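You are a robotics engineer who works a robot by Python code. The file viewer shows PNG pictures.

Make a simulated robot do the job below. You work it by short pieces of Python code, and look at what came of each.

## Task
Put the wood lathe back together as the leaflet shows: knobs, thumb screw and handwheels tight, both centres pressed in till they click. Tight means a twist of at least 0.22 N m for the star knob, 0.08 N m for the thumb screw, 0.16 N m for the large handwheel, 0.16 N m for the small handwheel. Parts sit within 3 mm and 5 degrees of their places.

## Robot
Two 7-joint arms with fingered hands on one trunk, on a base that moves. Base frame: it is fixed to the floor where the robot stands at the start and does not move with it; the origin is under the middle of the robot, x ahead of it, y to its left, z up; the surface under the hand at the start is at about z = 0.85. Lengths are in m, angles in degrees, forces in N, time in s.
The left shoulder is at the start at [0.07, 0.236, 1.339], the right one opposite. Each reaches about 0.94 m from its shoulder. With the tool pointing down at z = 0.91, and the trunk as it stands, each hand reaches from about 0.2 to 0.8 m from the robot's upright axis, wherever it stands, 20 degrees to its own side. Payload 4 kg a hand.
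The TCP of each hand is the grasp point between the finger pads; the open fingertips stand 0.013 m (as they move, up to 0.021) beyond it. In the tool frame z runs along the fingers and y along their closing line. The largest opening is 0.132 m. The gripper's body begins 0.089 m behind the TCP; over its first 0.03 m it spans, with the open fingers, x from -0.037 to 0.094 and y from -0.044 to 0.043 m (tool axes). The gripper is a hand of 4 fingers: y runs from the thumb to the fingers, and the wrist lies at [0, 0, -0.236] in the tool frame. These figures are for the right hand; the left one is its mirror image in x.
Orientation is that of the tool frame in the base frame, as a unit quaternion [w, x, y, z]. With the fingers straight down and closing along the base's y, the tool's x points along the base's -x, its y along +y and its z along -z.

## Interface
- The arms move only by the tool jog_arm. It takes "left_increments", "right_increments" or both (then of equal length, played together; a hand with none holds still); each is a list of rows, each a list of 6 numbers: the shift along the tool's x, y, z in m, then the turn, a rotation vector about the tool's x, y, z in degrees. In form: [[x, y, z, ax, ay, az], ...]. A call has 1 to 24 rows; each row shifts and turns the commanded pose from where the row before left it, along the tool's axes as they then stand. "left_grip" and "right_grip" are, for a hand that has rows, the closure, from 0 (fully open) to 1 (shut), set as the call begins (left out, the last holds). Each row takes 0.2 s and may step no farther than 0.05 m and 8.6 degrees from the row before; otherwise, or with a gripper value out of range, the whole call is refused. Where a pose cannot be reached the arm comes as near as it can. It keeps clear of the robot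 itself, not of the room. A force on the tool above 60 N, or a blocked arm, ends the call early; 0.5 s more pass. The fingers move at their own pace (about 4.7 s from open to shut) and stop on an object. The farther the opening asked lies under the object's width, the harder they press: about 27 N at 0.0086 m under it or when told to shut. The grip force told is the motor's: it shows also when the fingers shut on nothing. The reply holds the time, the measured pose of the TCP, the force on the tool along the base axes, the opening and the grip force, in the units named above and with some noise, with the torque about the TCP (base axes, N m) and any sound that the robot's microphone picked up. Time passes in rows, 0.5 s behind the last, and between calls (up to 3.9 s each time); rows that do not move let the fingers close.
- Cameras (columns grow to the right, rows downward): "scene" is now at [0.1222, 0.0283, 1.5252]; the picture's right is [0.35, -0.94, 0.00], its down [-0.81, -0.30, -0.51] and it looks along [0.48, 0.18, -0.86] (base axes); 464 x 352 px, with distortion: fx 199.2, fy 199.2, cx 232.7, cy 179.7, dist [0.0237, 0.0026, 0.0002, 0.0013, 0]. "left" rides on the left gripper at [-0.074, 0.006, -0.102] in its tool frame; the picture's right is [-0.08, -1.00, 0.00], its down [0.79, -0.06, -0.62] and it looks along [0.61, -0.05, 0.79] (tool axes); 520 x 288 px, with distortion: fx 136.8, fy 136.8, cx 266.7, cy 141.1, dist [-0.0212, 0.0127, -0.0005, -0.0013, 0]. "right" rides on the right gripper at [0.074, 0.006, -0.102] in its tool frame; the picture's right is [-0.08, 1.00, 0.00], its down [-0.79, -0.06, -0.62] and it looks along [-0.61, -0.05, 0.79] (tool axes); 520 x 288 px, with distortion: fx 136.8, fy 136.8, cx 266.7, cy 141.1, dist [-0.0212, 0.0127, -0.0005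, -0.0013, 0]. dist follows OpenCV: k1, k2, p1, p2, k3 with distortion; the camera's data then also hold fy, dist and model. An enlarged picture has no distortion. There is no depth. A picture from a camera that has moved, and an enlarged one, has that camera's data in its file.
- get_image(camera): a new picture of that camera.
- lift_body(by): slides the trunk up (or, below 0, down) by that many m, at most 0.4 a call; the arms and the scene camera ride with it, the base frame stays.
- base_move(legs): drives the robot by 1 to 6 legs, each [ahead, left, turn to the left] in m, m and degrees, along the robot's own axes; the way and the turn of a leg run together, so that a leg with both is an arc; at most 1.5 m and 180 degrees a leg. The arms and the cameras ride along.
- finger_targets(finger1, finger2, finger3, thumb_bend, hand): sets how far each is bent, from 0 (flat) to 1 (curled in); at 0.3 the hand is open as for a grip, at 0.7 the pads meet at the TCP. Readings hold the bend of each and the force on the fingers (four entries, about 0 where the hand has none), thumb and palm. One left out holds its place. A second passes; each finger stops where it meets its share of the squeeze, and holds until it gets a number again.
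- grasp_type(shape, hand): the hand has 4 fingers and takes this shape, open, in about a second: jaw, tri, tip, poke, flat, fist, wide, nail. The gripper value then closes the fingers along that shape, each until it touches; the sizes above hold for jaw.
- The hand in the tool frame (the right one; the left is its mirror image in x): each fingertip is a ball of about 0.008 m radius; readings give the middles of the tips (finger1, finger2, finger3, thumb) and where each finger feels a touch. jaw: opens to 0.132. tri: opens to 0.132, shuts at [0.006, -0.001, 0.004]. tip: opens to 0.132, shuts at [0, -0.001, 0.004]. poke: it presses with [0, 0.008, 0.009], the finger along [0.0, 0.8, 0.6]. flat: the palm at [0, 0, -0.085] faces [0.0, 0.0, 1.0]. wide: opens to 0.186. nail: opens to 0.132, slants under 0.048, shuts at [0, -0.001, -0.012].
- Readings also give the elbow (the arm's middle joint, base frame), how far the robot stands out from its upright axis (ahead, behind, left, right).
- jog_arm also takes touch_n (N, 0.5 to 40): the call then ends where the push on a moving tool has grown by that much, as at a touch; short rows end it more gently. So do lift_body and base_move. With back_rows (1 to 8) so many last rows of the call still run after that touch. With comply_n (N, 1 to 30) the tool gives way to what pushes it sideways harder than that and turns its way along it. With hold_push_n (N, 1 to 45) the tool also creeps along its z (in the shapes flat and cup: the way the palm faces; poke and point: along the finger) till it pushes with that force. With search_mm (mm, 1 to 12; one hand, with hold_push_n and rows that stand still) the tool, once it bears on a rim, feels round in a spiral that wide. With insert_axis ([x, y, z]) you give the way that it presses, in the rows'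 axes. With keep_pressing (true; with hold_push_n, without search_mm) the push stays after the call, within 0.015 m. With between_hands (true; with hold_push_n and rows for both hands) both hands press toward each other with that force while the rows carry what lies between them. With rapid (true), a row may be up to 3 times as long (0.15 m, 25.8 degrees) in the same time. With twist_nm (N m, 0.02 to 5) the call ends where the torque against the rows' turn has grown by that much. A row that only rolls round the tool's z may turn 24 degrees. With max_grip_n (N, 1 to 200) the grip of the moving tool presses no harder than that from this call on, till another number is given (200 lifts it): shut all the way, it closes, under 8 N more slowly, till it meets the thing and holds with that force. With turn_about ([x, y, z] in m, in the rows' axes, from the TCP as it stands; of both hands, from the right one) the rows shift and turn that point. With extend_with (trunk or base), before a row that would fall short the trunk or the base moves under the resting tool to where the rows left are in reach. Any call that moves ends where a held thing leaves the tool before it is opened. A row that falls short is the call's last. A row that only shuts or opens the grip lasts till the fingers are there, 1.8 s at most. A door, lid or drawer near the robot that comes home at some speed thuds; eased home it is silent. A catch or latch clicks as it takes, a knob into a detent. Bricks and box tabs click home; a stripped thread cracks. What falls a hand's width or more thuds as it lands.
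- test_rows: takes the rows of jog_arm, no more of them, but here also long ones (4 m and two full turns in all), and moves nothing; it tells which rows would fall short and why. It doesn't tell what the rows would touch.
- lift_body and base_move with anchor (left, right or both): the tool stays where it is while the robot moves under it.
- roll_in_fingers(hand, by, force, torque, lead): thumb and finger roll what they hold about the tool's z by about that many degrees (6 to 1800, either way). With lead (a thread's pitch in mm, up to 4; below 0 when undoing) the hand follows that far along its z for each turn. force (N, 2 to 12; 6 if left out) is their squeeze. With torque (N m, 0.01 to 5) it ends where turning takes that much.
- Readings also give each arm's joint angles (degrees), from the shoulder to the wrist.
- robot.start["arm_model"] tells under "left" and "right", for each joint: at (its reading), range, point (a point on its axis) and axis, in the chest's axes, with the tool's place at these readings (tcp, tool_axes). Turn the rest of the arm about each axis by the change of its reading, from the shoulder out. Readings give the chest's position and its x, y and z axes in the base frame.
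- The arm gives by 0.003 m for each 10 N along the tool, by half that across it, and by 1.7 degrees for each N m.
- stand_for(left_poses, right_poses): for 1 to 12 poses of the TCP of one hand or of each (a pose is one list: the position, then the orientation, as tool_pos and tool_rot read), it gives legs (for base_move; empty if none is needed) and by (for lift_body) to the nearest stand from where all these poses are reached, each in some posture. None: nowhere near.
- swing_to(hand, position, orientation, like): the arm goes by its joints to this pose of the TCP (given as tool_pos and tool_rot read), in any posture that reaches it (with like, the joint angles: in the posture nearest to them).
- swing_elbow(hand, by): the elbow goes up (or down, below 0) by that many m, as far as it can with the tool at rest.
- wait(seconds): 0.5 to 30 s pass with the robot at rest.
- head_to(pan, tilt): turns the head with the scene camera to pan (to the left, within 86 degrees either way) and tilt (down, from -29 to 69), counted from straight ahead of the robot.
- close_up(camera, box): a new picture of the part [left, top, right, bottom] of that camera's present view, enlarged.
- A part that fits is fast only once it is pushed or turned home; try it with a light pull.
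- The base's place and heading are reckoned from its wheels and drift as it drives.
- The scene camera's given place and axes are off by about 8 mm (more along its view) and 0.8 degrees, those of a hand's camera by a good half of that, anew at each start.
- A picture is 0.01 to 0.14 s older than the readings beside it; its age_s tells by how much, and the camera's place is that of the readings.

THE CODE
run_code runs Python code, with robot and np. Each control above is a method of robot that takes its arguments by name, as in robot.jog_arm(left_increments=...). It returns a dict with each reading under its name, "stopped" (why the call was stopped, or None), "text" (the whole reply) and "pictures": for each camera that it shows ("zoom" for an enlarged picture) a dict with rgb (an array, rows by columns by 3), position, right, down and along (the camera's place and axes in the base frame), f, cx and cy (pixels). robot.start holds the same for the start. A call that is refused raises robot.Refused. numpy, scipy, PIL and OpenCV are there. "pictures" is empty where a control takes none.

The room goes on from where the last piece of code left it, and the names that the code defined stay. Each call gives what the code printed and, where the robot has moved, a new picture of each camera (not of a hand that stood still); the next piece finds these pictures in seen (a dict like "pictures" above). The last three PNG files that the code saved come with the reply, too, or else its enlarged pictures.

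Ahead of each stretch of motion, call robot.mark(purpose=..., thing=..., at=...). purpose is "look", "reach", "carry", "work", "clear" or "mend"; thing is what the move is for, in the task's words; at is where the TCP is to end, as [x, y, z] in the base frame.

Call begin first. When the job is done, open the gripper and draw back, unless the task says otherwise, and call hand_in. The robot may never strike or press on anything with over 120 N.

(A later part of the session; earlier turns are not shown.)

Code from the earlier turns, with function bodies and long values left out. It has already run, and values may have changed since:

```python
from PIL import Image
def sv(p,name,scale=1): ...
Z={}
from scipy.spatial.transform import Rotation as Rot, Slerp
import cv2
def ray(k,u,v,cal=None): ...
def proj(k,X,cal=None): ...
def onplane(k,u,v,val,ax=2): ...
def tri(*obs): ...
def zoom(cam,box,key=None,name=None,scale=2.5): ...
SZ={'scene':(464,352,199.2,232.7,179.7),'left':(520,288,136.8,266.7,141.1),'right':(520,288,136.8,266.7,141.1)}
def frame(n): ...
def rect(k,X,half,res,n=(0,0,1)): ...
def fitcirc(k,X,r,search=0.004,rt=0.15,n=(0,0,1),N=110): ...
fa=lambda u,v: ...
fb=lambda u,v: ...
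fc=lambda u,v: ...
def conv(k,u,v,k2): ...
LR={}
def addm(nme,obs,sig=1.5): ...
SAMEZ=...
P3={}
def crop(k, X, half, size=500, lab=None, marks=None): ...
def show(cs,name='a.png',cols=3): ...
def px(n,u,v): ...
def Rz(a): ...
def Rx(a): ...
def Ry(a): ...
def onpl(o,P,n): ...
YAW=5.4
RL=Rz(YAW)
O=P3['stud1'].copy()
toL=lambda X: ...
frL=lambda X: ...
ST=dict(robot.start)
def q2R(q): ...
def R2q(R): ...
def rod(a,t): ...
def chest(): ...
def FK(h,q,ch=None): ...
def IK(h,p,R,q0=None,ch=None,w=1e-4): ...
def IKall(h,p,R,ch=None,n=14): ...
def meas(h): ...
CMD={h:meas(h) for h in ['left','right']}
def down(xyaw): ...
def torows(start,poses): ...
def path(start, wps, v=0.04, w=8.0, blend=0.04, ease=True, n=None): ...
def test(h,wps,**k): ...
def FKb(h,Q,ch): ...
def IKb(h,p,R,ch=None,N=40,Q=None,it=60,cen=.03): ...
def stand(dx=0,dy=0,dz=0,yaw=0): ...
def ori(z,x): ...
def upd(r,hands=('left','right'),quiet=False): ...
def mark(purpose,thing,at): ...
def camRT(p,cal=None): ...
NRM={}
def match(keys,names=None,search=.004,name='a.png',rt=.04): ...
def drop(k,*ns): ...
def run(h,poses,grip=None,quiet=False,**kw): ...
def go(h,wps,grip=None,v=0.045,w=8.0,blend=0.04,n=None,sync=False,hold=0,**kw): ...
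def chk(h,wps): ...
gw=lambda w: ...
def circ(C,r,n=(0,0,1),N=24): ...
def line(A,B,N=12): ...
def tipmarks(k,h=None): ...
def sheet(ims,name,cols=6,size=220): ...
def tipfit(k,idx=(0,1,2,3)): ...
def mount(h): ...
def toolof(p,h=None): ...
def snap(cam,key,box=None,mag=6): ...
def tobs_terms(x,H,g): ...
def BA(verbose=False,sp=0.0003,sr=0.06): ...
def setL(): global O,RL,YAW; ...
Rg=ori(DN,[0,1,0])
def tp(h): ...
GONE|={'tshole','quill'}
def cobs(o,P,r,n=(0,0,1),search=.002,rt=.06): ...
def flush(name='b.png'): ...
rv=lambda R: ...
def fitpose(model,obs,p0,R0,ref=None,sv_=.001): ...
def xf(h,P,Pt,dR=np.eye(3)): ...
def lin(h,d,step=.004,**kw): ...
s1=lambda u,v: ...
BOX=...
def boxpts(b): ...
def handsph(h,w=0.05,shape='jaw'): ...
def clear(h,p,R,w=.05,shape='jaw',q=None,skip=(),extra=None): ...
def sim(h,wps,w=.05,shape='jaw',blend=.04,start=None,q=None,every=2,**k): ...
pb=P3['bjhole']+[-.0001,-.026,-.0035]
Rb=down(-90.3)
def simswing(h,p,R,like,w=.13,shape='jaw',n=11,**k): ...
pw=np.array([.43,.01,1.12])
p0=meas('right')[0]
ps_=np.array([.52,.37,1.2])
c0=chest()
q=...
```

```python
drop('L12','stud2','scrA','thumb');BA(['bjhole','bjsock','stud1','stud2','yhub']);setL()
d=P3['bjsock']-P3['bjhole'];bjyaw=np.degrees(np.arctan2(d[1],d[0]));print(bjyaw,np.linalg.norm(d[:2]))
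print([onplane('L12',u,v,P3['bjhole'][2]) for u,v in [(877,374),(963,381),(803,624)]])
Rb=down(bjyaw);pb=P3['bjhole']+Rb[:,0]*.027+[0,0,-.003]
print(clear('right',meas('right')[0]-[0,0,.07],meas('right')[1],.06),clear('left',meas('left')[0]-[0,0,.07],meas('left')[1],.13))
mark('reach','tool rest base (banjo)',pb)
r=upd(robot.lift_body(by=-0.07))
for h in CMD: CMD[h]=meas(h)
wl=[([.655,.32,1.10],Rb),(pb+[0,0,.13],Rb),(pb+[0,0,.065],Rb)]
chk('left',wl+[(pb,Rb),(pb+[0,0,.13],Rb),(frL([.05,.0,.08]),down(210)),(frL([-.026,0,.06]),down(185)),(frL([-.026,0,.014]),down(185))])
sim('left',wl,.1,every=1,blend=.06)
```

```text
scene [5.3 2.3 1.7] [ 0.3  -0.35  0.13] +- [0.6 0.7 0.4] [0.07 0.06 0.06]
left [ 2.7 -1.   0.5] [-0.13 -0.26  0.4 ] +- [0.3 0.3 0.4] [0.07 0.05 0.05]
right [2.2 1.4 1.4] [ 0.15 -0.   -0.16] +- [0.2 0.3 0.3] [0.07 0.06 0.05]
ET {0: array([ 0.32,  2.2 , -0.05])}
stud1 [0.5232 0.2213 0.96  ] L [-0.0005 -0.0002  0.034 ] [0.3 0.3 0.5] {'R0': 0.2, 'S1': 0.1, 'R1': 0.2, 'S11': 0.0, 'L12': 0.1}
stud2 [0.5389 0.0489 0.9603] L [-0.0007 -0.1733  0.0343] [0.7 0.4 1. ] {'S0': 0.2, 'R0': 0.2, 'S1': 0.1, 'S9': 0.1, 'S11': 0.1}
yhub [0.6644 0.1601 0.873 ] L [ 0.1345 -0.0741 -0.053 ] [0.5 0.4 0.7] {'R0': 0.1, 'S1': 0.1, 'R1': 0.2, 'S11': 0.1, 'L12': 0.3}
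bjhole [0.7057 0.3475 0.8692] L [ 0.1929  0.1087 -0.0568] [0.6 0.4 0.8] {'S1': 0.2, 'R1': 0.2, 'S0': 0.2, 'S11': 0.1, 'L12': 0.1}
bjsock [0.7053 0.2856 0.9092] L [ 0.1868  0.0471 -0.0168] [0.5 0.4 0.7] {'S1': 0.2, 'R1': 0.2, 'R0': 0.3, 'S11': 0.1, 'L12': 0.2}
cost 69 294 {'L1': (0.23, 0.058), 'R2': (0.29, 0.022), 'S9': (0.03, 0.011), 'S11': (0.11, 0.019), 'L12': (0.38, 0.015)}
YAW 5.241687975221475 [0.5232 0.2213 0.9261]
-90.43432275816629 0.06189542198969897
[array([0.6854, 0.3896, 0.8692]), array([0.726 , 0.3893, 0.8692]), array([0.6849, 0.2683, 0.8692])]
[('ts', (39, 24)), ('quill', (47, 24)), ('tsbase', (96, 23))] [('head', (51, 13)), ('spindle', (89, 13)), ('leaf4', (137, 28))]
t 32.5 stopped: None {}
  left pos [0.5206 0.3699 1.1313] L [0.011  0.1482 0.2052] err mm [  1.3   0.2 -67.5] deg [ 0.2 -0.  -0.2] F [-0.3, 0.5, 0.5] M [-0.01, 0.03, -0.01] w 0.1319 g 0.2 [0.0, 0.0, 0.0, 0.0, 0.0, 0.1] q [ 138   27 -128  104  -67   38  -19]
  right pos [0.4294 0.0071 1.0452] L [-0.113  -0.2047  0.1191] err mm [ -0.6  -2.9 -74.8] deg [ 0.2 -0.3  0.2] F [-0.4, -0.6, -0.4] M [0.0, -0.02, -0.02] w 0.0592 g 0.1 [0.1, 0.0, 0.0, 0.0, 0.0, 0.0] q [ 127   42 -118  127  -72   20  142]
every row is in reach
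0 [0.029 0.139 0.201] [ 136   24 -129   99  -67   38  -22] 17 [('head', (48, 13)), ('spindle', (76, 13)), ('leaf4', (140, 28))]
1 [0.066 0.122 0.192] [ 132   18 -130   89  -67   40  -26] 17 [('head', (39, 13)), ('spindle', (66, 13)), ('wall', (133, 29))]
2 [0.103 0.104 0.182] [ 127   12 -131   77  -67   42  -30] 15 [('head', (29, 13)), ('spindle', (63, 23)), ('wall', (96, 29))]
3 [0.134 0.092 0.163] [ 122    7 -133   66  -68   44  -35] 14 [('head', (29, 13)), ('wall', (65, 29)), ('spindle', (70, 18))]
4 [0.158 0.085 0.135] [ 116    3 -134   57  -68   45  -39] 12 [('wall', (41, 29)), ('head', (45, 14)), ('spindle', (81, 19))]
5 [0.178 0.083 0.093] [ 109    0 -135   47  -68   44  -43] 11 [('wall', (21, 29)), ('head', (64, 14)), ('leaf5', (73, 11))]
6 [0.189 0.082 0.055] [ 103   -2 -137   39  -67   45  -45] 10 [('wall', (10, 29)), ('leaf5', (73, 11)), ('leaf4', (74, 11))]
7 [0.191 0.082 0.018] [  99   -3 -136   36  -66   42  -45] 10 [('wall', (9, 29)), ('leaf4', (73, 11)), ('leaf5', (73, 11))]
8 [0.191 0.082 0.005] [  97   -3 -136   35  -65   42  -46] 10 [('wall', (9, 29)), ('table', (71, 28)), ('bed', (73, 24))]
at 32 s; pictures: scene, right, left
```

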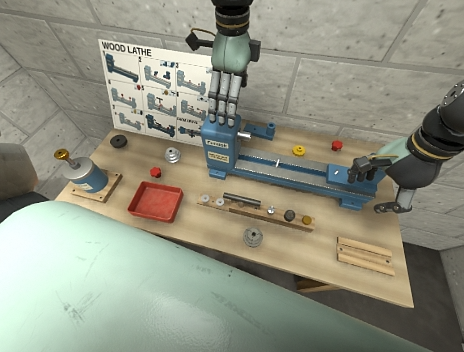

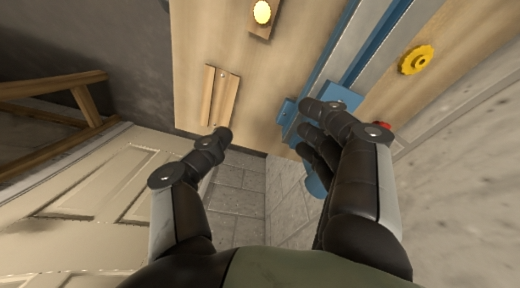

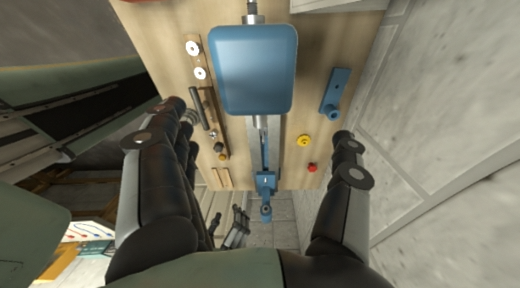

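```python
r=go('left',wl,grip=gw(.058),v=.025,blend=.06)
snap('left','L13',[170,0,360,210])
match(['L13'],['bjhole','bjsock','yhub'],search=.003,name='b.png')
Image.fromarray(Z['L13']['rgb']).save('a.png')
BA(['bjhole','bjsock'])
```

```text
t 36.5 stopped: None {"left joints allow a turn about the tool's z of": [140.0, -230.0]}
  left pos [0.7057 0.3227 0.9291] L [0.191  0.0843 0.003 ] err mm [ 0.2  2.2 -2.1] deg [0.4 0.1 0.1] F [-0.1, 0.1, 0.1] M [0.0, 0.0, -0.01] w 0.0576 g 0.0 [0.1, 0.0, 0.0, 0.1, 0.0, 0.0] q [  99   -2 -137   40  -63   41  -42]
scene [5.5 1.9 1.7] [ 0.26 -0.36  0.15] +- [0.6 0.7 0.4] [0.06 0.05 0.05]
left [ 2.9 -1.1  0.3] [-0.17 -0.28  0.38] +- [0.3 0.3 0.3] [0.06 0.05 0.05]
right [2.1 1.5 1.5] [ 0.17 -0.01 -0.15] +- [0.2 0.3 0.3] [0.07 0.05 0.05]
ET {0: array([ 0.24,  2.13, -0.07])}
bjhole [0.7066 0.3474 0.868 ] L [ 0.1942  0.1088 -0.0582] [0.4 0.3 0.6] {'R1': 0.4, 'S0': 0.5, 'S11': 0.3, 'L12': 0.9, 'L13': 1.1}
bjsock [0.7027 0.2854 0.9115] L [ 0.1846  0.0474 -0.0146] [0.3 0.3 0.5] {'R1': 0.4, 'R0': 2.2, 'S11': 0.3, 'L12': 4.0, 'L13': 0.8}
cost 98 300 {'R2': (0.37, 0.039), 'S9': (0.03, 0.012), 'S11': (0.11, 0.02), 'L12': (0.28, 0.022), 'L13': (0.25, 0.064)}
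at 37 s; pictures: scene, left, b.png, a.png
```

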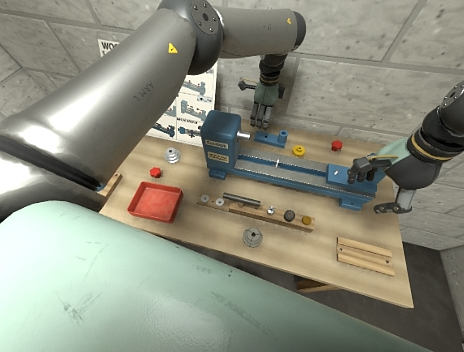

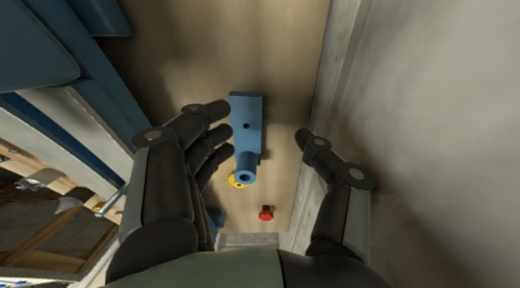

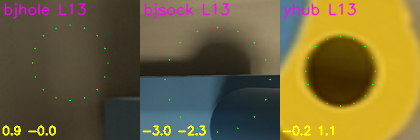

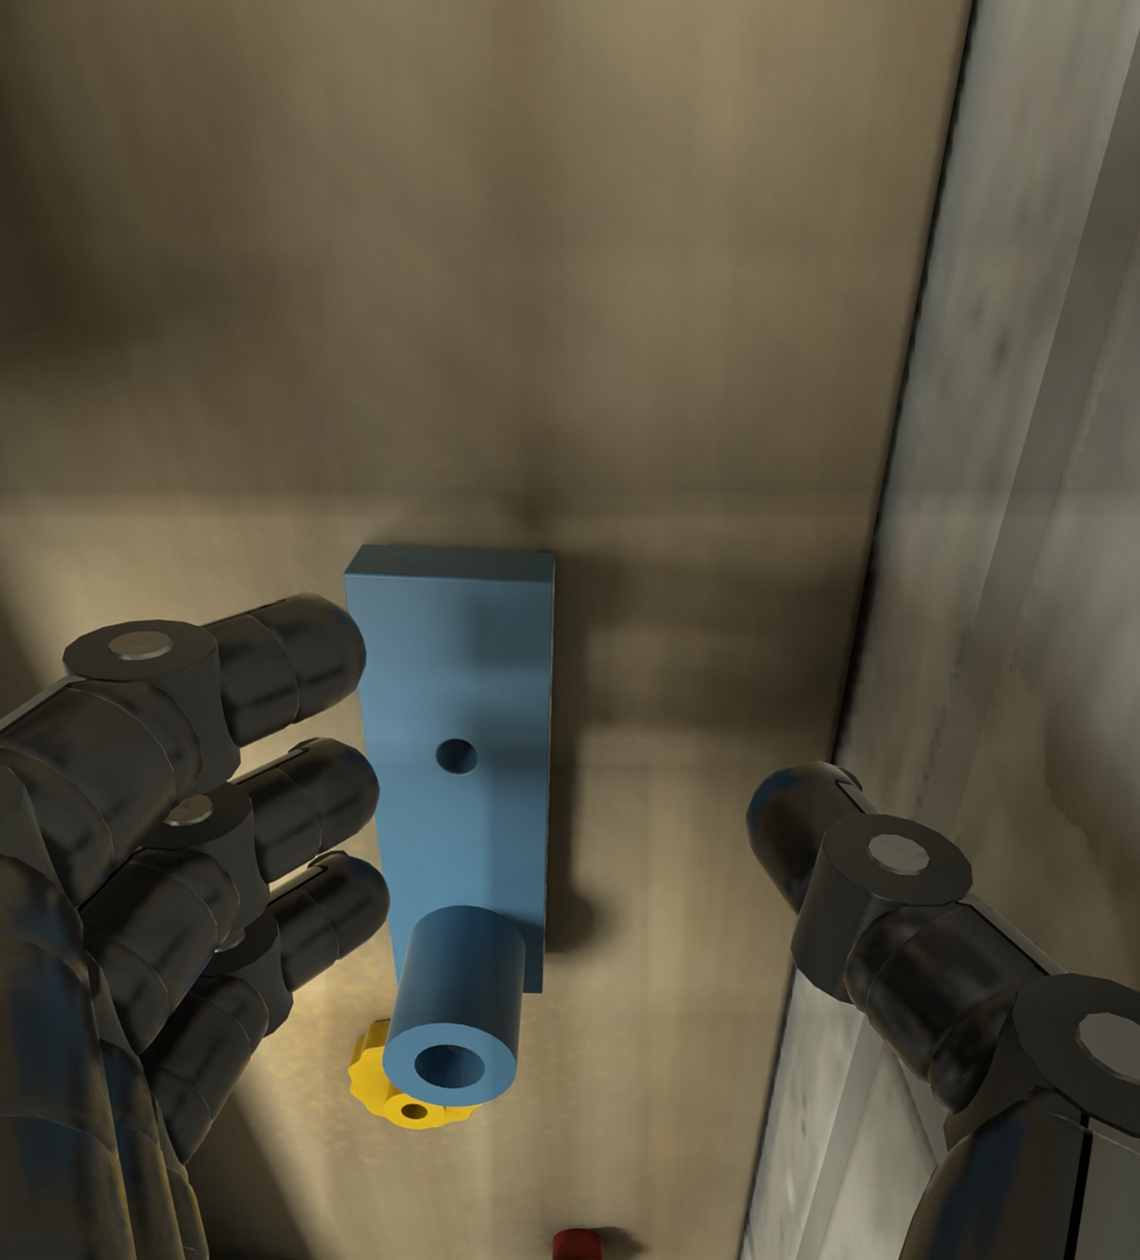

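```python
drop('L13','bjhole','bjsock');GONE|={'bjhole','bjsock'}
snap('scene','S13',[140,100,400,260])
match(['S13'],None,search=.003,name='c.png')
H=onplane('L13',456,756,.8692);K=onplane('L13',450,1065,.9092);print(H,K,H-P3['bjhole'])
for n,X,r_ in [('bjhole2',H,.0048),('bjsock2',K,.0162)]: P3[n]=X;LR[n]=r_
match(['L13','S13'],['bjhole2','bjsock2'],name='b.png')
Image.fromarray(Z['S13']['rgb']).save('a.png')
```

```text
[0.6816 0.2953 0.8692] [0.6831 0.234  0.9092] [-0.025  -0.052   0.0012]
at 37 s; pictures: c.png, b.png, a.png
```

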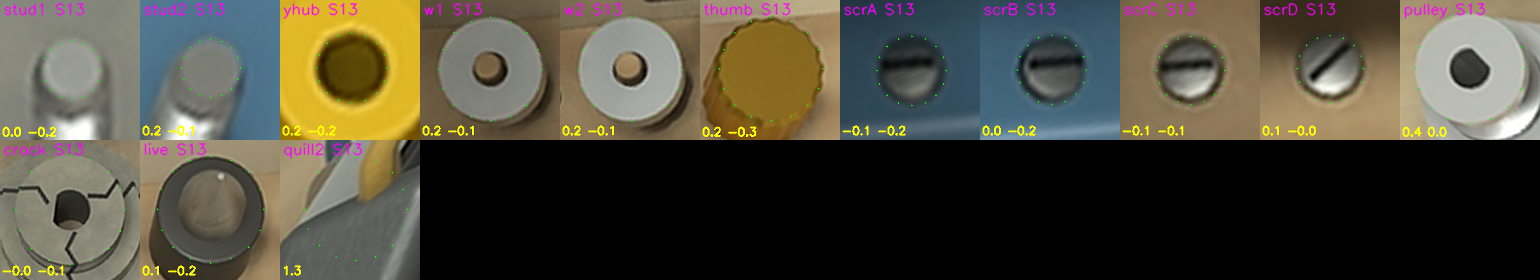

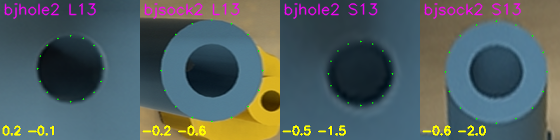

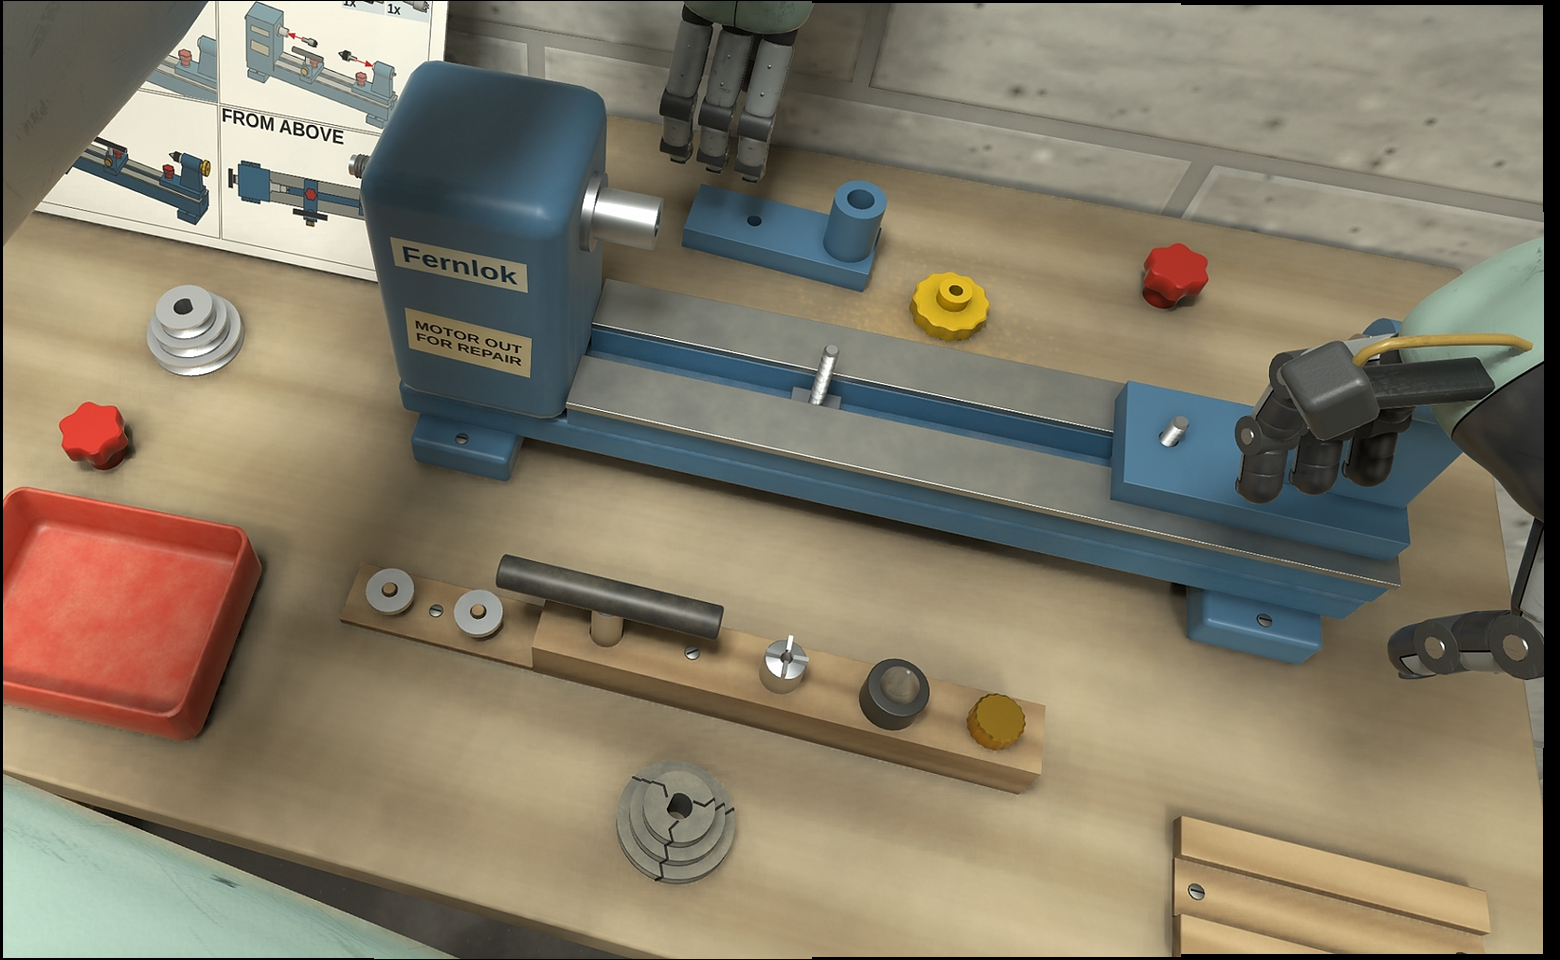

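```python
drop('S13','quill2');SAMEZ+=[['bjhole','bjhole2'],['bjsock','bjsock2']]
BA(['bjhole2','bjsock2','stud1']);setL()
d=P3['bjsock2']-P3['bjhole2'];bjyaw=np.degrees(np.arctan2(d[1],d[0]));print(bjyaw,np.linalg.norm(d[:2]))
zt=P3['bjhole2'][2];print([onplane('L13',u,v,zt) for u,v in [(345,573),(553,582),(543,992)]])
A=onplane('L13',345,573,zt);print('table z',onpl(('L13',364,545),A,np.array([0,1,0])))
Rb=down(bjyaw);pb=P3['bjhole2']+Rb[:,0]*.028+[0,0,-.0025]
wl=[(pb+[0,0,.045],Rb),(pb+[0,0,.018],Rb)];chk('left',wl+[(pb,Rb)])
```

```text
scene [5.5 2.1 1.8] [ 0.27 -0.37  0.11] +- [0.5 0.7 0.4] [0.06 0.05 0.05]
left [ 2.7 -1.   0.6] [-0.15 -0.26  0.38] +- [0.3 0.3 0.4] [0.06 0.05 0.05]
right [2.1 1.5 1.5] [ 0.18  0.01 -0.17] +- [0.2 0.3 0.3] [0.07 0.05 0.05]
ET {0: array([ 0.38,  2.16, -0.06])}
stud1 [0.5231 0.2214 0.9598] L [-0.      0.0001  0.0336] [0.3 0.3 0.5] {'S1': 0.1, 'R1': 0.2, 'S11': 0.0, 'L12': 0.2, 'S13': 0.2}
bjhole2 [0.6816 0.2945 0.8686] L [ 0.1644  0.0584 -0.0576] [0.3 0.3 0.6] {'L13': 0.1, 'S13': 0.1}
bjsock2 [0.6827 0.2325 0.9088] L [ 0.1599 -0.0034 -0.0174] [0.3 0.4 0.5] {'L13': 0.1, 'S13': 0.1}
cost 73 330 {'S9': (0.03, 0.01), 'S11': (0.1, 0.018), 'L12': (0.42, 0.032), 'L13': (0.16, 0.025), 'S13': (0.05, 0.014)}
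YAW 5.262546794153561 [0.5231 0.2214 0.9259]
-88.94222735839655 0.0619240443886068
[array([0.6606, 0.336 , 0.8686]), array([0.7021, 0.3367, 0.8686]), array([0.7044, 0.2155, 0.8686])]
table z [0.6608 0.336  0.8513]
every row is in reach
at 37 s; pictures: scene
```

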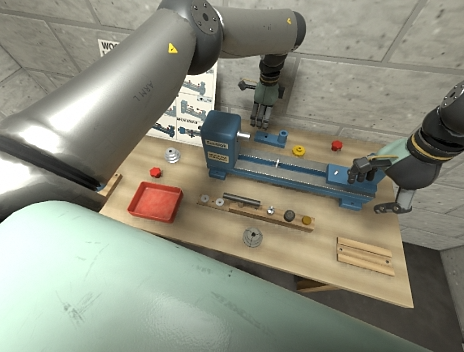

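```python
BOX['table']=([-.292,-.397,-.12],[.263,.70,-.0755])
def best(h):
    a=tp(h);b=meas(h);return (a[0]+b[0])/2,Rot.from_matrix([a[1],b[1]]).mean().as_matrix()
def sync(h): CMD[h]=best(h)
sync('left');mark('reach','tool rest base (banjo)',pb)
r=go('left',[(pb+[0,0,.04],Rb),(pb+[0,0,.0005],Rb)],v=.02,blend=.02)
snap('left','L14',[190,20,340,210])
Image.fromarray(Z['L14']['rgb']).save('a.png');print(best('left')[0]-pb)
```

```text
t 38.3 stopped: None {"left joints allow a turn about the tool's z of": [150.0, -230.0]}
  left pos [0.682  0.266  0.8656] L [ 0.1623  0.0299 -0.0603] err mm [-0.1 -0.5 -1. ] deg [0.2 0.  0.2] F [0.4, -0.1, -1.5] M [-0.02, 0.01, -0.04] w 0.0575 g 0.1 [0.0, 0.1, 0.0, 0.0, 0.0, 0.0] q [  93   -5 -133   41  -61   34  -35]
[-0.0001 -0.0011 -0.0001]
at 38 s; pictures: scene, left, a.png
```

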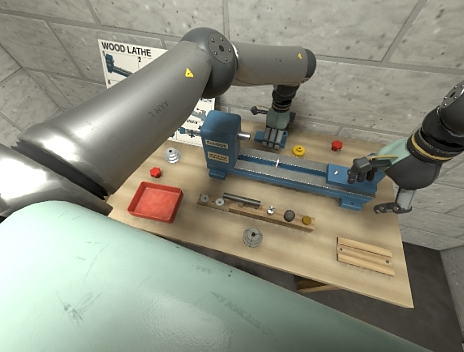

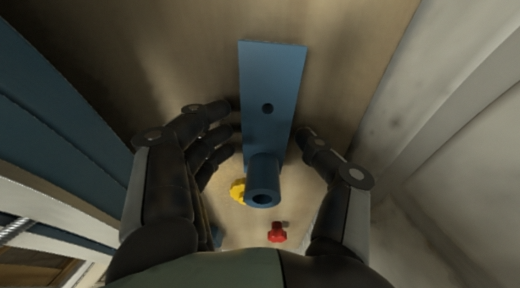

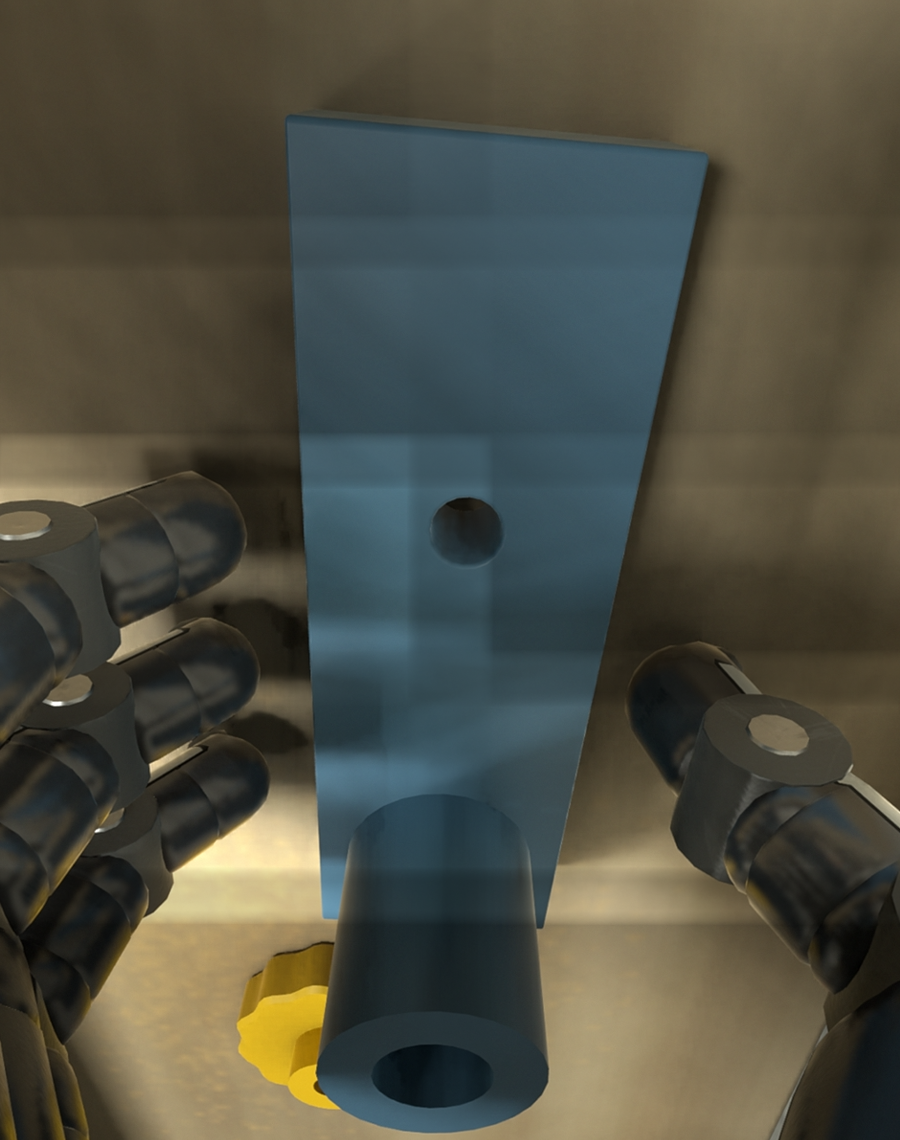

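```python
def _snap(cam,key,box=None,mag=6):
    W,H,f0,cx0,cy0=SZ[cam]
    if box is None: box=[0,0,W,H]
    box=[max(0,box[0]),max(0,box[1]),min(W,box[2]),min(H,box[3])]
    tw,th=W/mag*0.95,H/mag*0.95
    nx=int(np.ceil((box[2]-box[0])/(tw*.93)));ny=int(np.ceil((box[3]-box[1])/(th*.93)))
    F=f0*mag; CX=(cx0-box[0])*mag; CY=(cy0-box[1])*mag
    w,h=int((box[2]-box[0])*mag),int((box[3]-box[1])*mag)
    acc=np.zeros((h,w,3),np.float32);ws=np.zeros((h,w),np.float32);gs=[]
    xs=np.linspace(box[0],box[2]-tw,nx) if nx>1 else [np.clip((box[0]+box[2]-tw)/2,0,W-tw)]
    ys=np.linspace(box[1],box[3]-th,ny) if ny>1 else [np.clip((box[1]+box[3]-th)/2,0,H-th)]
    for x in xs:
        for y in ys:
            x=float(np.clip(x,0,W-tw));y=float(np.clip(y,0,H-th))
            p=zoom(cam,[x,y,min(W,x+tw),min(H,y+th)]); s=F/p['f']
            M=np.array([[s,0,CX-s*p['cx']],[0,s,CY-s*p['cy']]])
            im=p['rgb'].astype(np.float32); hh,ww=im.shape[:2]
            wt=np.outer(np.minimum(np.arange(hh),np.arange(hh)[::-1]).clip(0,25),np.minimum(np.arange(ww),np.arange(ww)[::-1]).clip(0,25)).astype(np.float32)
            wt=cv2.warpAffine(wt,M,(w,h));im=cv2.warpAffine(im,M,(w,h),flags=cv2.INTER_CUBIC,borderMode=cv2.BORDER_REPLICATE)
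            m=(wt>4)&(ws>4)&(im.max(2)<235);g=1.
            if m.sum()>200: g=float(np.median((acc[m].sum(1)/ws[m]+1)/(im[m].sum(1)+1)))
            gs.append(g);acc+=im*(g*wt)[...,None]; ws+=wt
    q=dict(p); q.update(rgb=(acc/np.maximum(ws,1e-6)[...,None]/np.median(gs)).clip(0,255).astype(np.uint8),f=F,cx=CX,cy=CY,sc=1); Z[key]=q
    return q
Rbj=Rz(bjyaw+180)   # banjo frame: x from socket to hole
o=[cobs(('L14',466,532),P3['bjhole2'],.0048),cobs(('L14',432,1076),P3['bjsock2'],.0162)];flush()
H=onplane(*o[0],zt);BJM={'hole':np.zeros(3),'sock':(onplane(*o[1],P3['bjsock2'][2])-H)@Rbj}
for n,uv in {'cA':(287,117),'cB':(708,156),'cC':(323,917),'cD':(545,928)}.items(): BJM[n]=(onplane('L14',*uv,zt)-H)@Rbj
print(BJM)
r=run('left',[CMD['left']],grip=gw(.026))
if ST['left_width']>.03:
    Rp=down(180+YAW);pp=frL([-.0285,0,.034+.0155+.012]);mark('carry','tool rest base (banjo)',frL([-.0285,0,.0155]))
    r=go('left',[(pb+[0,0,.05],Rb),(pb+[-.02,-.005,.135],down(250)),(frL([.01,0,.075]),down(195)),(pp,Rp)],v=.03,blend=.04)
    snap('left','L15',[130,20,400,240]);snap('scene','S15',[190,120,380,250])
    Image.fromarray(Z['L15']['rgb']).resize((1215,990)).save('a.png');Image.fromarray(Z['S15']['rgb']).save('c.png')
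```

```text
{'hole': array([0., 0., 0.]), 'sock': array([-0.0613,  0.    ,  0.0402]), 'cA': array([0.0415, 0.0205, 0.    ]), 'cB': array([ 0.0414, -0.0208,  0.    ]), 'cC': array([-0.079 ,  0.0207,  0.    ]), 'cD': array([-0.0792, -0.0212,  0.    ])}
t 39.5 stopped: None {'left_mean force': [0.3, -0.17, -0.07], 'left_touch': [[-0.0226, 0.0222, 0.005], [-0.0003, 0.0213, 0.0052], [0.0231, 0.0207, 0.0045], [0.0007, -0.0218, 0.0025]], 'right_mean force': [0.26, 0.24, -0.15], "left joints allow a turn about the tool's z of": [150.0, -230.0]}
  left pos [0.6825 0.2661 0.8654] L [ 0.1628  0.0299 -0.0605] err mm [ 0.4 -0.4 -1.2] deg [0.2 0.  0.2] F [1.1, 0.2, 0.3] M [-0.01, 0.03, -0.01] w 0.0387 g 27.3 [7.7, 7.7, 7.8, 0.0, 23.6, 0.0] q [  93   -5 -133   41  -61   34  -35]
t 43.6 stopped: None {'left_touch': [[-0.0238, 0.0203, 0.0049], [0.0002, 0.0211, 0.0041], [0.0232, 0.0212, 0.0061], [0.0005, -0.0211, 0.0029]], "left joints allow a turn about the tool's z of": [100.0, -260.0]}
  left pos [0.4939 0.2179 0.9883] L [-0.0294 -0.0008  0.0624] err mm [-0.9 -0.9  0.9] deg [ 0.1  0.1 -0.1] F [0.2, -0.2, -3.4] M [0.01, -0.02, 0.01] w 0.0381 g 26.9 [8.1, 8.1, 8.3, 0.0, 24.6, 0.0] q [ 121    7 -125  103  -54   24  -81]
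at 44 s; pictures: scene, left, b.png, a.png, c.png
```

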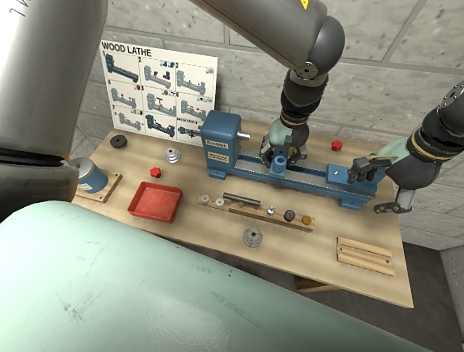

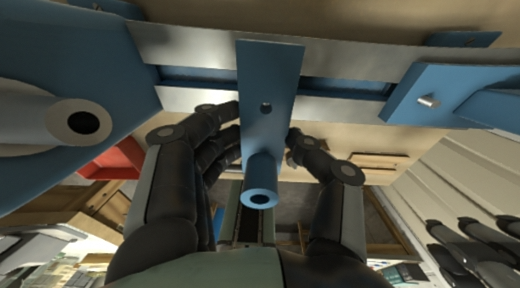

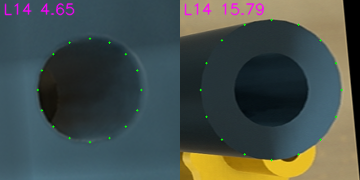

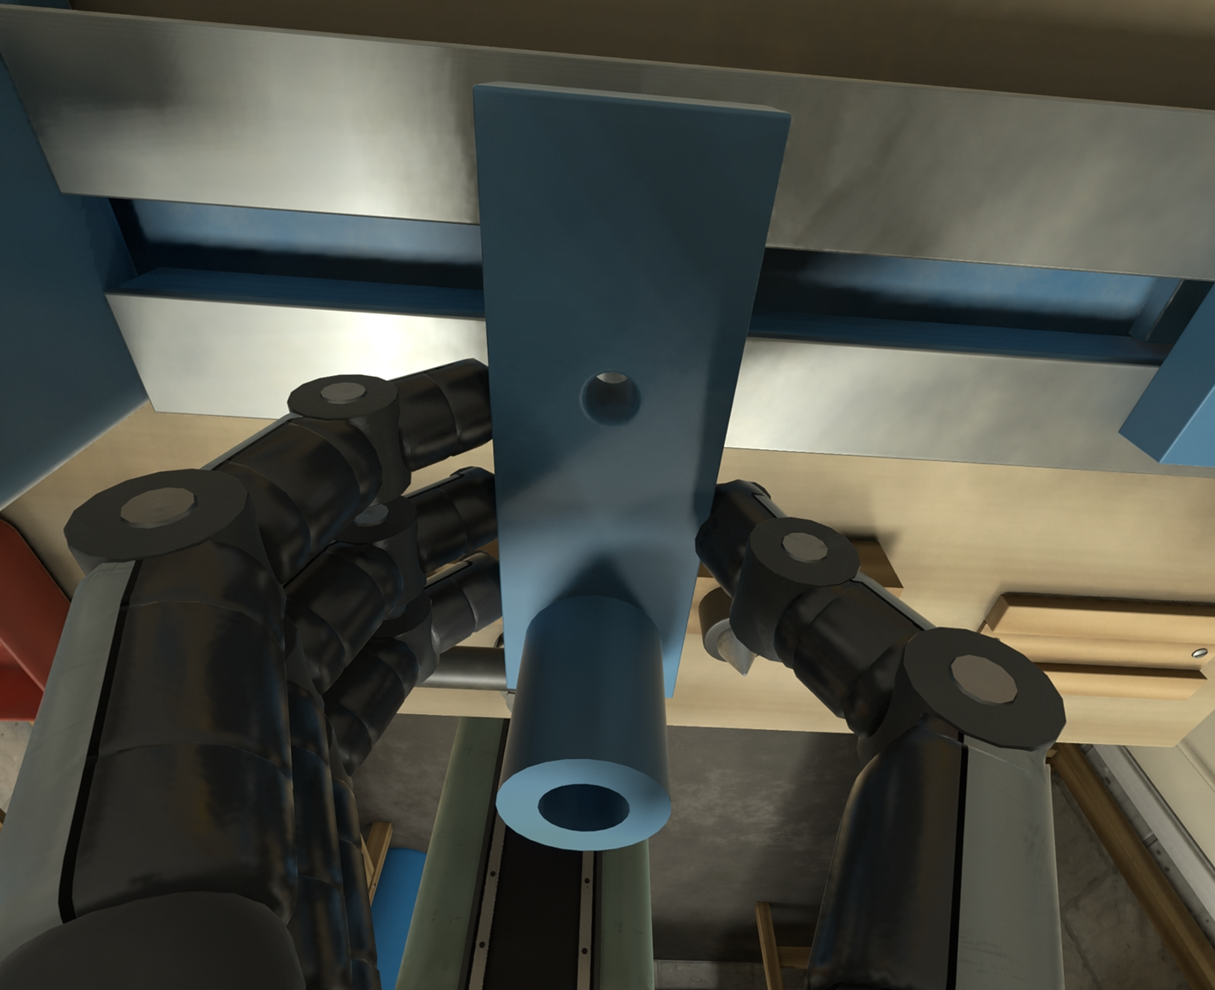

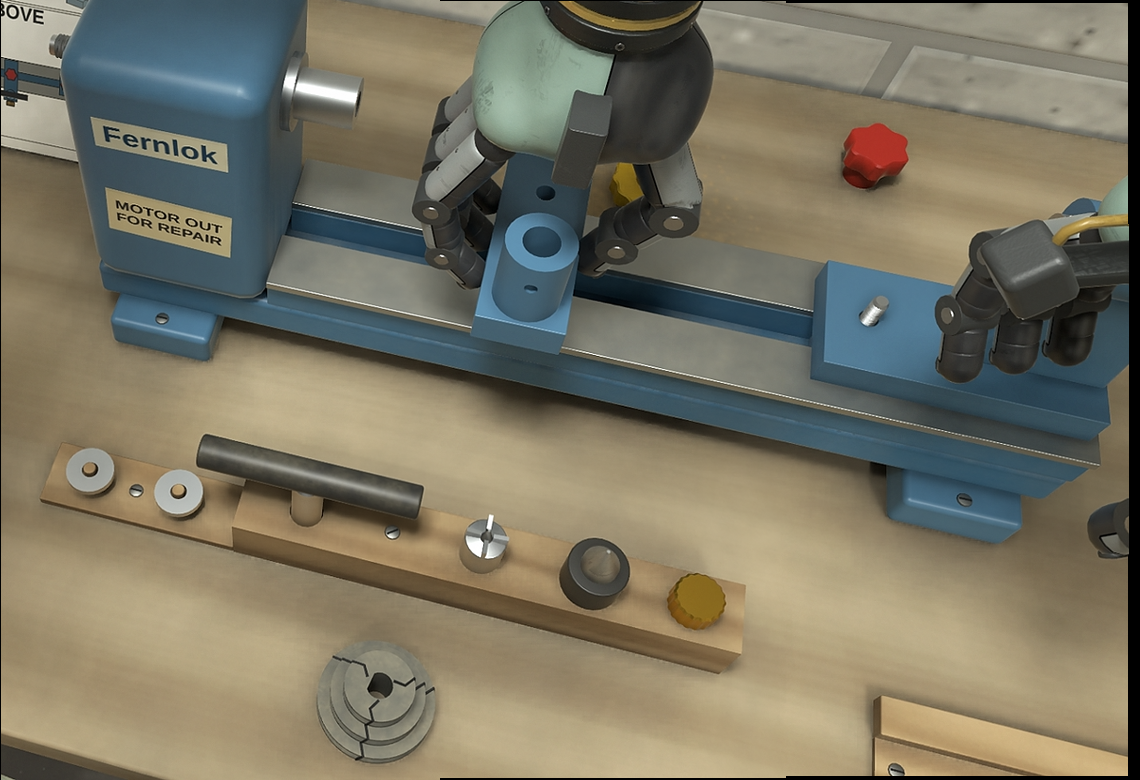

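```python
GONE|={'bjhole2','bjsock2'}
l15=lambda u,v:('L15',(u+.5)/.75-.5,(v+.5)/.75-.5)
old=[ray(*l15(*uv)) for uv in [(610,398),(583,805),(474,86),(791,114),(673,698)]]
snap('left','L15',[30,0,520,215])
oo=[('L15',*proj('L15',t+d)) for t,d in old]
P3['nose']=frL([0,.0965,.1]);LR['nose']=.013;NRM['nose']=-RL[:,1]
match(['L15','S0'],['nose'],rt=.1,name='a.png')
match(['S15','L15'],['stud2'],name='c.png',search=.0025);match(['S15'],['w1','w2','scrA','scrB','scrC','crack','live','thumb'],search=.002,name='b.png')
BA(['nose','stud1','stud2']);setL()
H,e=tri(oo[0],('S15',545,192));K,e2=tri(oo[1],('S15',541,241));print(toL(H),e,toL(K),e2)
obs=[('hole',cobs(oo[0],H,.0047),1),('hole',cobs(('S15',545,192),H,.0047),.4),('sock',cobs(oo[1],K,.016),1),('sock',cobs(('S15',541,241),K,.016),.4),('cA',oo[2],2),('cB',oo[3],2),('cD',oo[4],2),('cC',('S15',473,315),1),('cD',('S15',566,334),1)]
H,RH=fitpose(BJM,obs,H,RL,'S15',.0003);Hb=H+RH@[0,0,-.018];print('hole L',toL(H),'rot',rv(RL.T@RH),'bottom',toL(Hb));flush()
print('side hole',(onpl(('S15',531,288),H+RH@[-.0613-.016,0,0],RH[:,0])-H)@RH)
```

```text
scene [5.4 2.  2. ] [ 0.28 -0.37  0.1 ] +- [0.5 0.7 0.4] [0.06 0.05 0.05]
left [ 2.7 -0.8  0.8] [-0.12 -0.24  0.37] +- [0.3 0.3 0.3] [0.06 0.05 0.05]
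right [2.2 1.5 1.5] [ 0.17  0.02 -0.18] +- [0.2 0.3 0.3] [0.07 0.05 0.05]
ET {0: array([ 0.52,  2.26, -0.06])}
stud1 [0.5233 0.2215 0.9599] L [0.0002 0.0001 0.034 ] [0.3 0.2 0.5] {'S1': 0.1, 'R1': 0.2, 'S11': 0.1, 'L12': 0.2, 'S13': 0.2}
stud2 [0.5398 0.049  0.9594] L [ 0.0007 -0.1732  0.0335] [0.3 0.3 0.5] {'S9': 0.1, 'S11': 0.2, 'S13': 0.2, 'S15': 0.1, 'L15': 0.1}
nose [0.515  0.3175 1.0256] L [0.0008 0.0964 0.0997] [0.3 0.4 0.5] {'L15': 0.3, 'S0': 0.6}
cost 82 354 {'L12': (0.53, 0.035), 'L13': (0.17, 0.031), 'S13': (0.05, 0.014), 'L15': (0.46, 0.033), 'S15': (0.1, 0.015)}
YAW 5.281110699352458 [0.5233 0.2215 0.9258]
[-0.0005 -0.0005  0.0646] [0.2901 0.2901] [-0.0622  0.0003  0.1045] [0.2138 0.2138]
res [ 0.2 -0.5 -0.6 -0.7  0.2 -0.4 -0.4 -0.7 -0.3  0.7  0.3  1.7  0.2 -1.1  1.9 -0.9 -0.2 -0.2 -0.  -0.  -0.   2.1  1.4  1.6] sd [0.22 0.13 0.28] [0.27 0.18 0.13]
hole L [-0.0009 -0.0007  0.065 ] rot [-0.6425 -0.3715 -0.2062] bottom [-0.0008 -0.0009  0.047 ]
side hole [-0.0773 -0.0003  0.0267]
at 44 s; pictures: a.png, c.png, b.png
```

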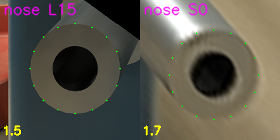

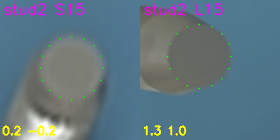

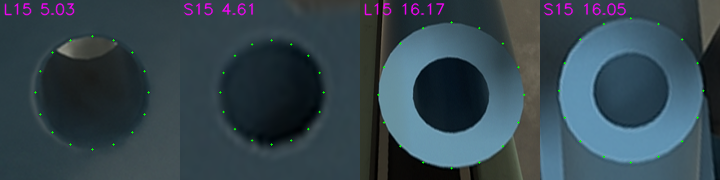

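```python
p1,R1=xf('left',Hb+RL@[.0002,.0002,0],frL([0,0,.043]),Rot.from_rotvec(.7*Rot.from_matrix(RL@RH.T).as_rotvec()).as_matrix())
zs=[0,.003,.005,.007,.009,.011,.013]+list(np.arange(.017,.050,.004))
r=run('left',[(p1-[0,0,z],R1) for z in zs],touch_n=6)
snap('scene','S16',[200,140,350,250]);match(['S16'],['w1','w2','scrA','scrC','crack','live','thumb'],search=.002,name='b.png');BA()
show([crop('S16',frL([-.04,0,.04]),.07,700)])
```

```text
t 47.5 stopped: stopped in row 16 (left hand): the force on the tool changed by as much as was asked; the commanded pose now lies on the row's line, as far along as the tool got {'left_touch': [[-0.0233, 0.0206, 0.0056], [0.0002, 0.0213, 0.0048], [0.023, 0.0209, 0.0052], [-0.0001, -0.0214, 0.0026]], "left joints allow a turn about the tool's z of": [100.0, -260.0], 'stopped in row 16 (left hand)': "the force on the tool changed by as much as was asked; the commanded pose now lies on the row's line, as far along as the tool got"}
  left pos [0.4943 0.2193 0.9408] L [-0.0291  0.0005  0.015 ] err mm [-1.  -0.1  6.3] deg [-0.1 -0.2  0.3] F [-0.2, -0.8, -1.2] M [0.01, -0.02, -0.01] w 0.0381 g 26.9 [8.2, 8.2, 8.4, 0.0, 24.7, 0.0] q [ 116    6 -127  101  -52   19  -81]
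scene [5.4 2.1 2. ] [ 0.29 -0.37  0.11] +- [0.5 0.7 0.4] [0.06 0.05 0.05]
left [ 2.7 -0.8  0.8] [-0.12 -0.24  0.37] +- [0.3 0.3 0.3] [0.06 0.05 0.05]
right [2.2 1.5 1.5] [ 0.17  0.02 -0.18] +- [0.2 0.3 0.3] [0.07 0.05 0.05]
ET {0: array([ 0.52,  2.27, -0.05])}
cost 82 368 {'L13': (0.17, 0.031), 'S13': (0.04, 0.019), 'L15': (0.46, 0.033), 'S15': (0.09, 0.011), 'S16': (0.06, 0.028)}
at 47 s; pictures: scene, left, b.png, a.png
```

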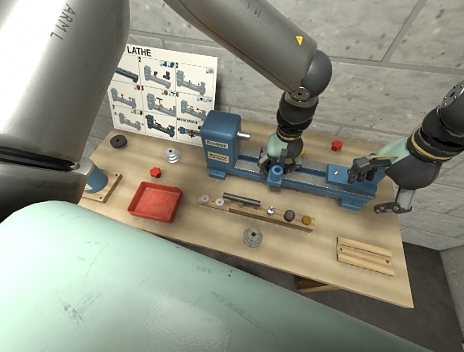

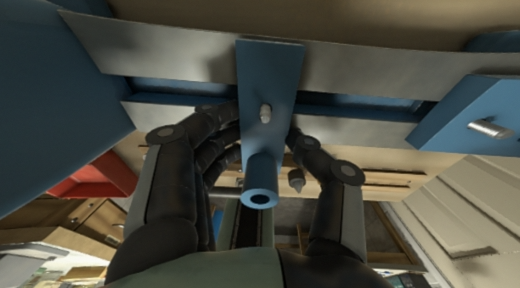

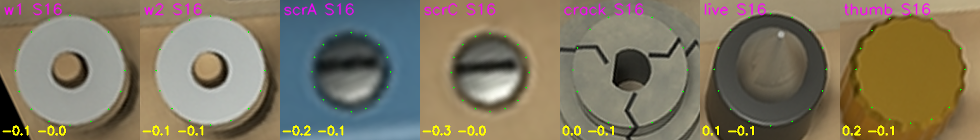

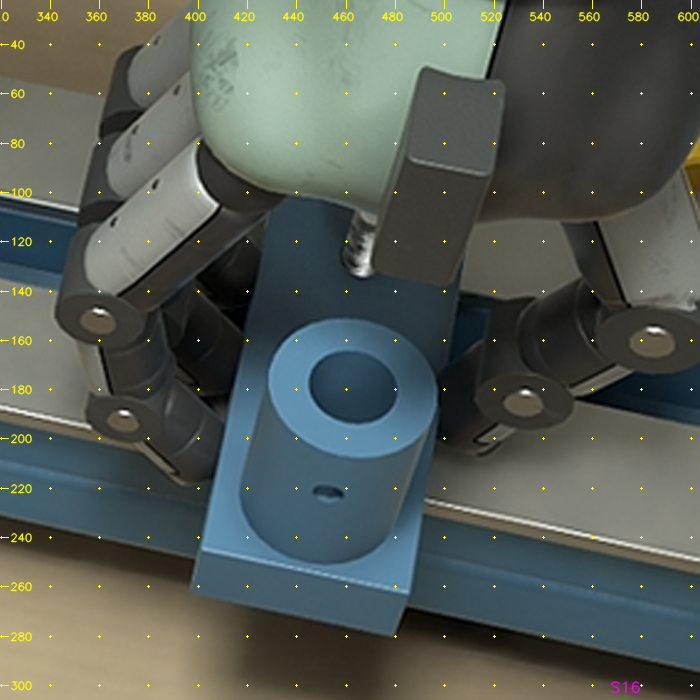

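```python
o=cobs('S16',frL([-.0615,0,.058]),.016,search=.003);print('socket',toL(onplane(*o,O[2]+.058)));flush()
print(P3['w1'],P3['w2'],P3['scrC'],P3['scrD'])
w=P3['w1'];w2=P3['w2']
mk=lambda w:[circ(w,.013),circ(w-[0,0,.005],.013)]
show([crop(k,w,.025,500,marks=mk(w)) for k in ['S0','R0','L12']]+[crop(k,w2,.025,500,marks=mk(w2)) for k in ['S0','L1','S16']])
```

```text
socket [-0.0615 -0.0005  0.058 ]
[0.3555 0.4069 0.87  ] [0.3601 0.3571 0.87  ] [0.3577 0.3818 0.8573] [0.3705 0.2425 0.8847]
at 47 s; pictures: b.png, a.png
```

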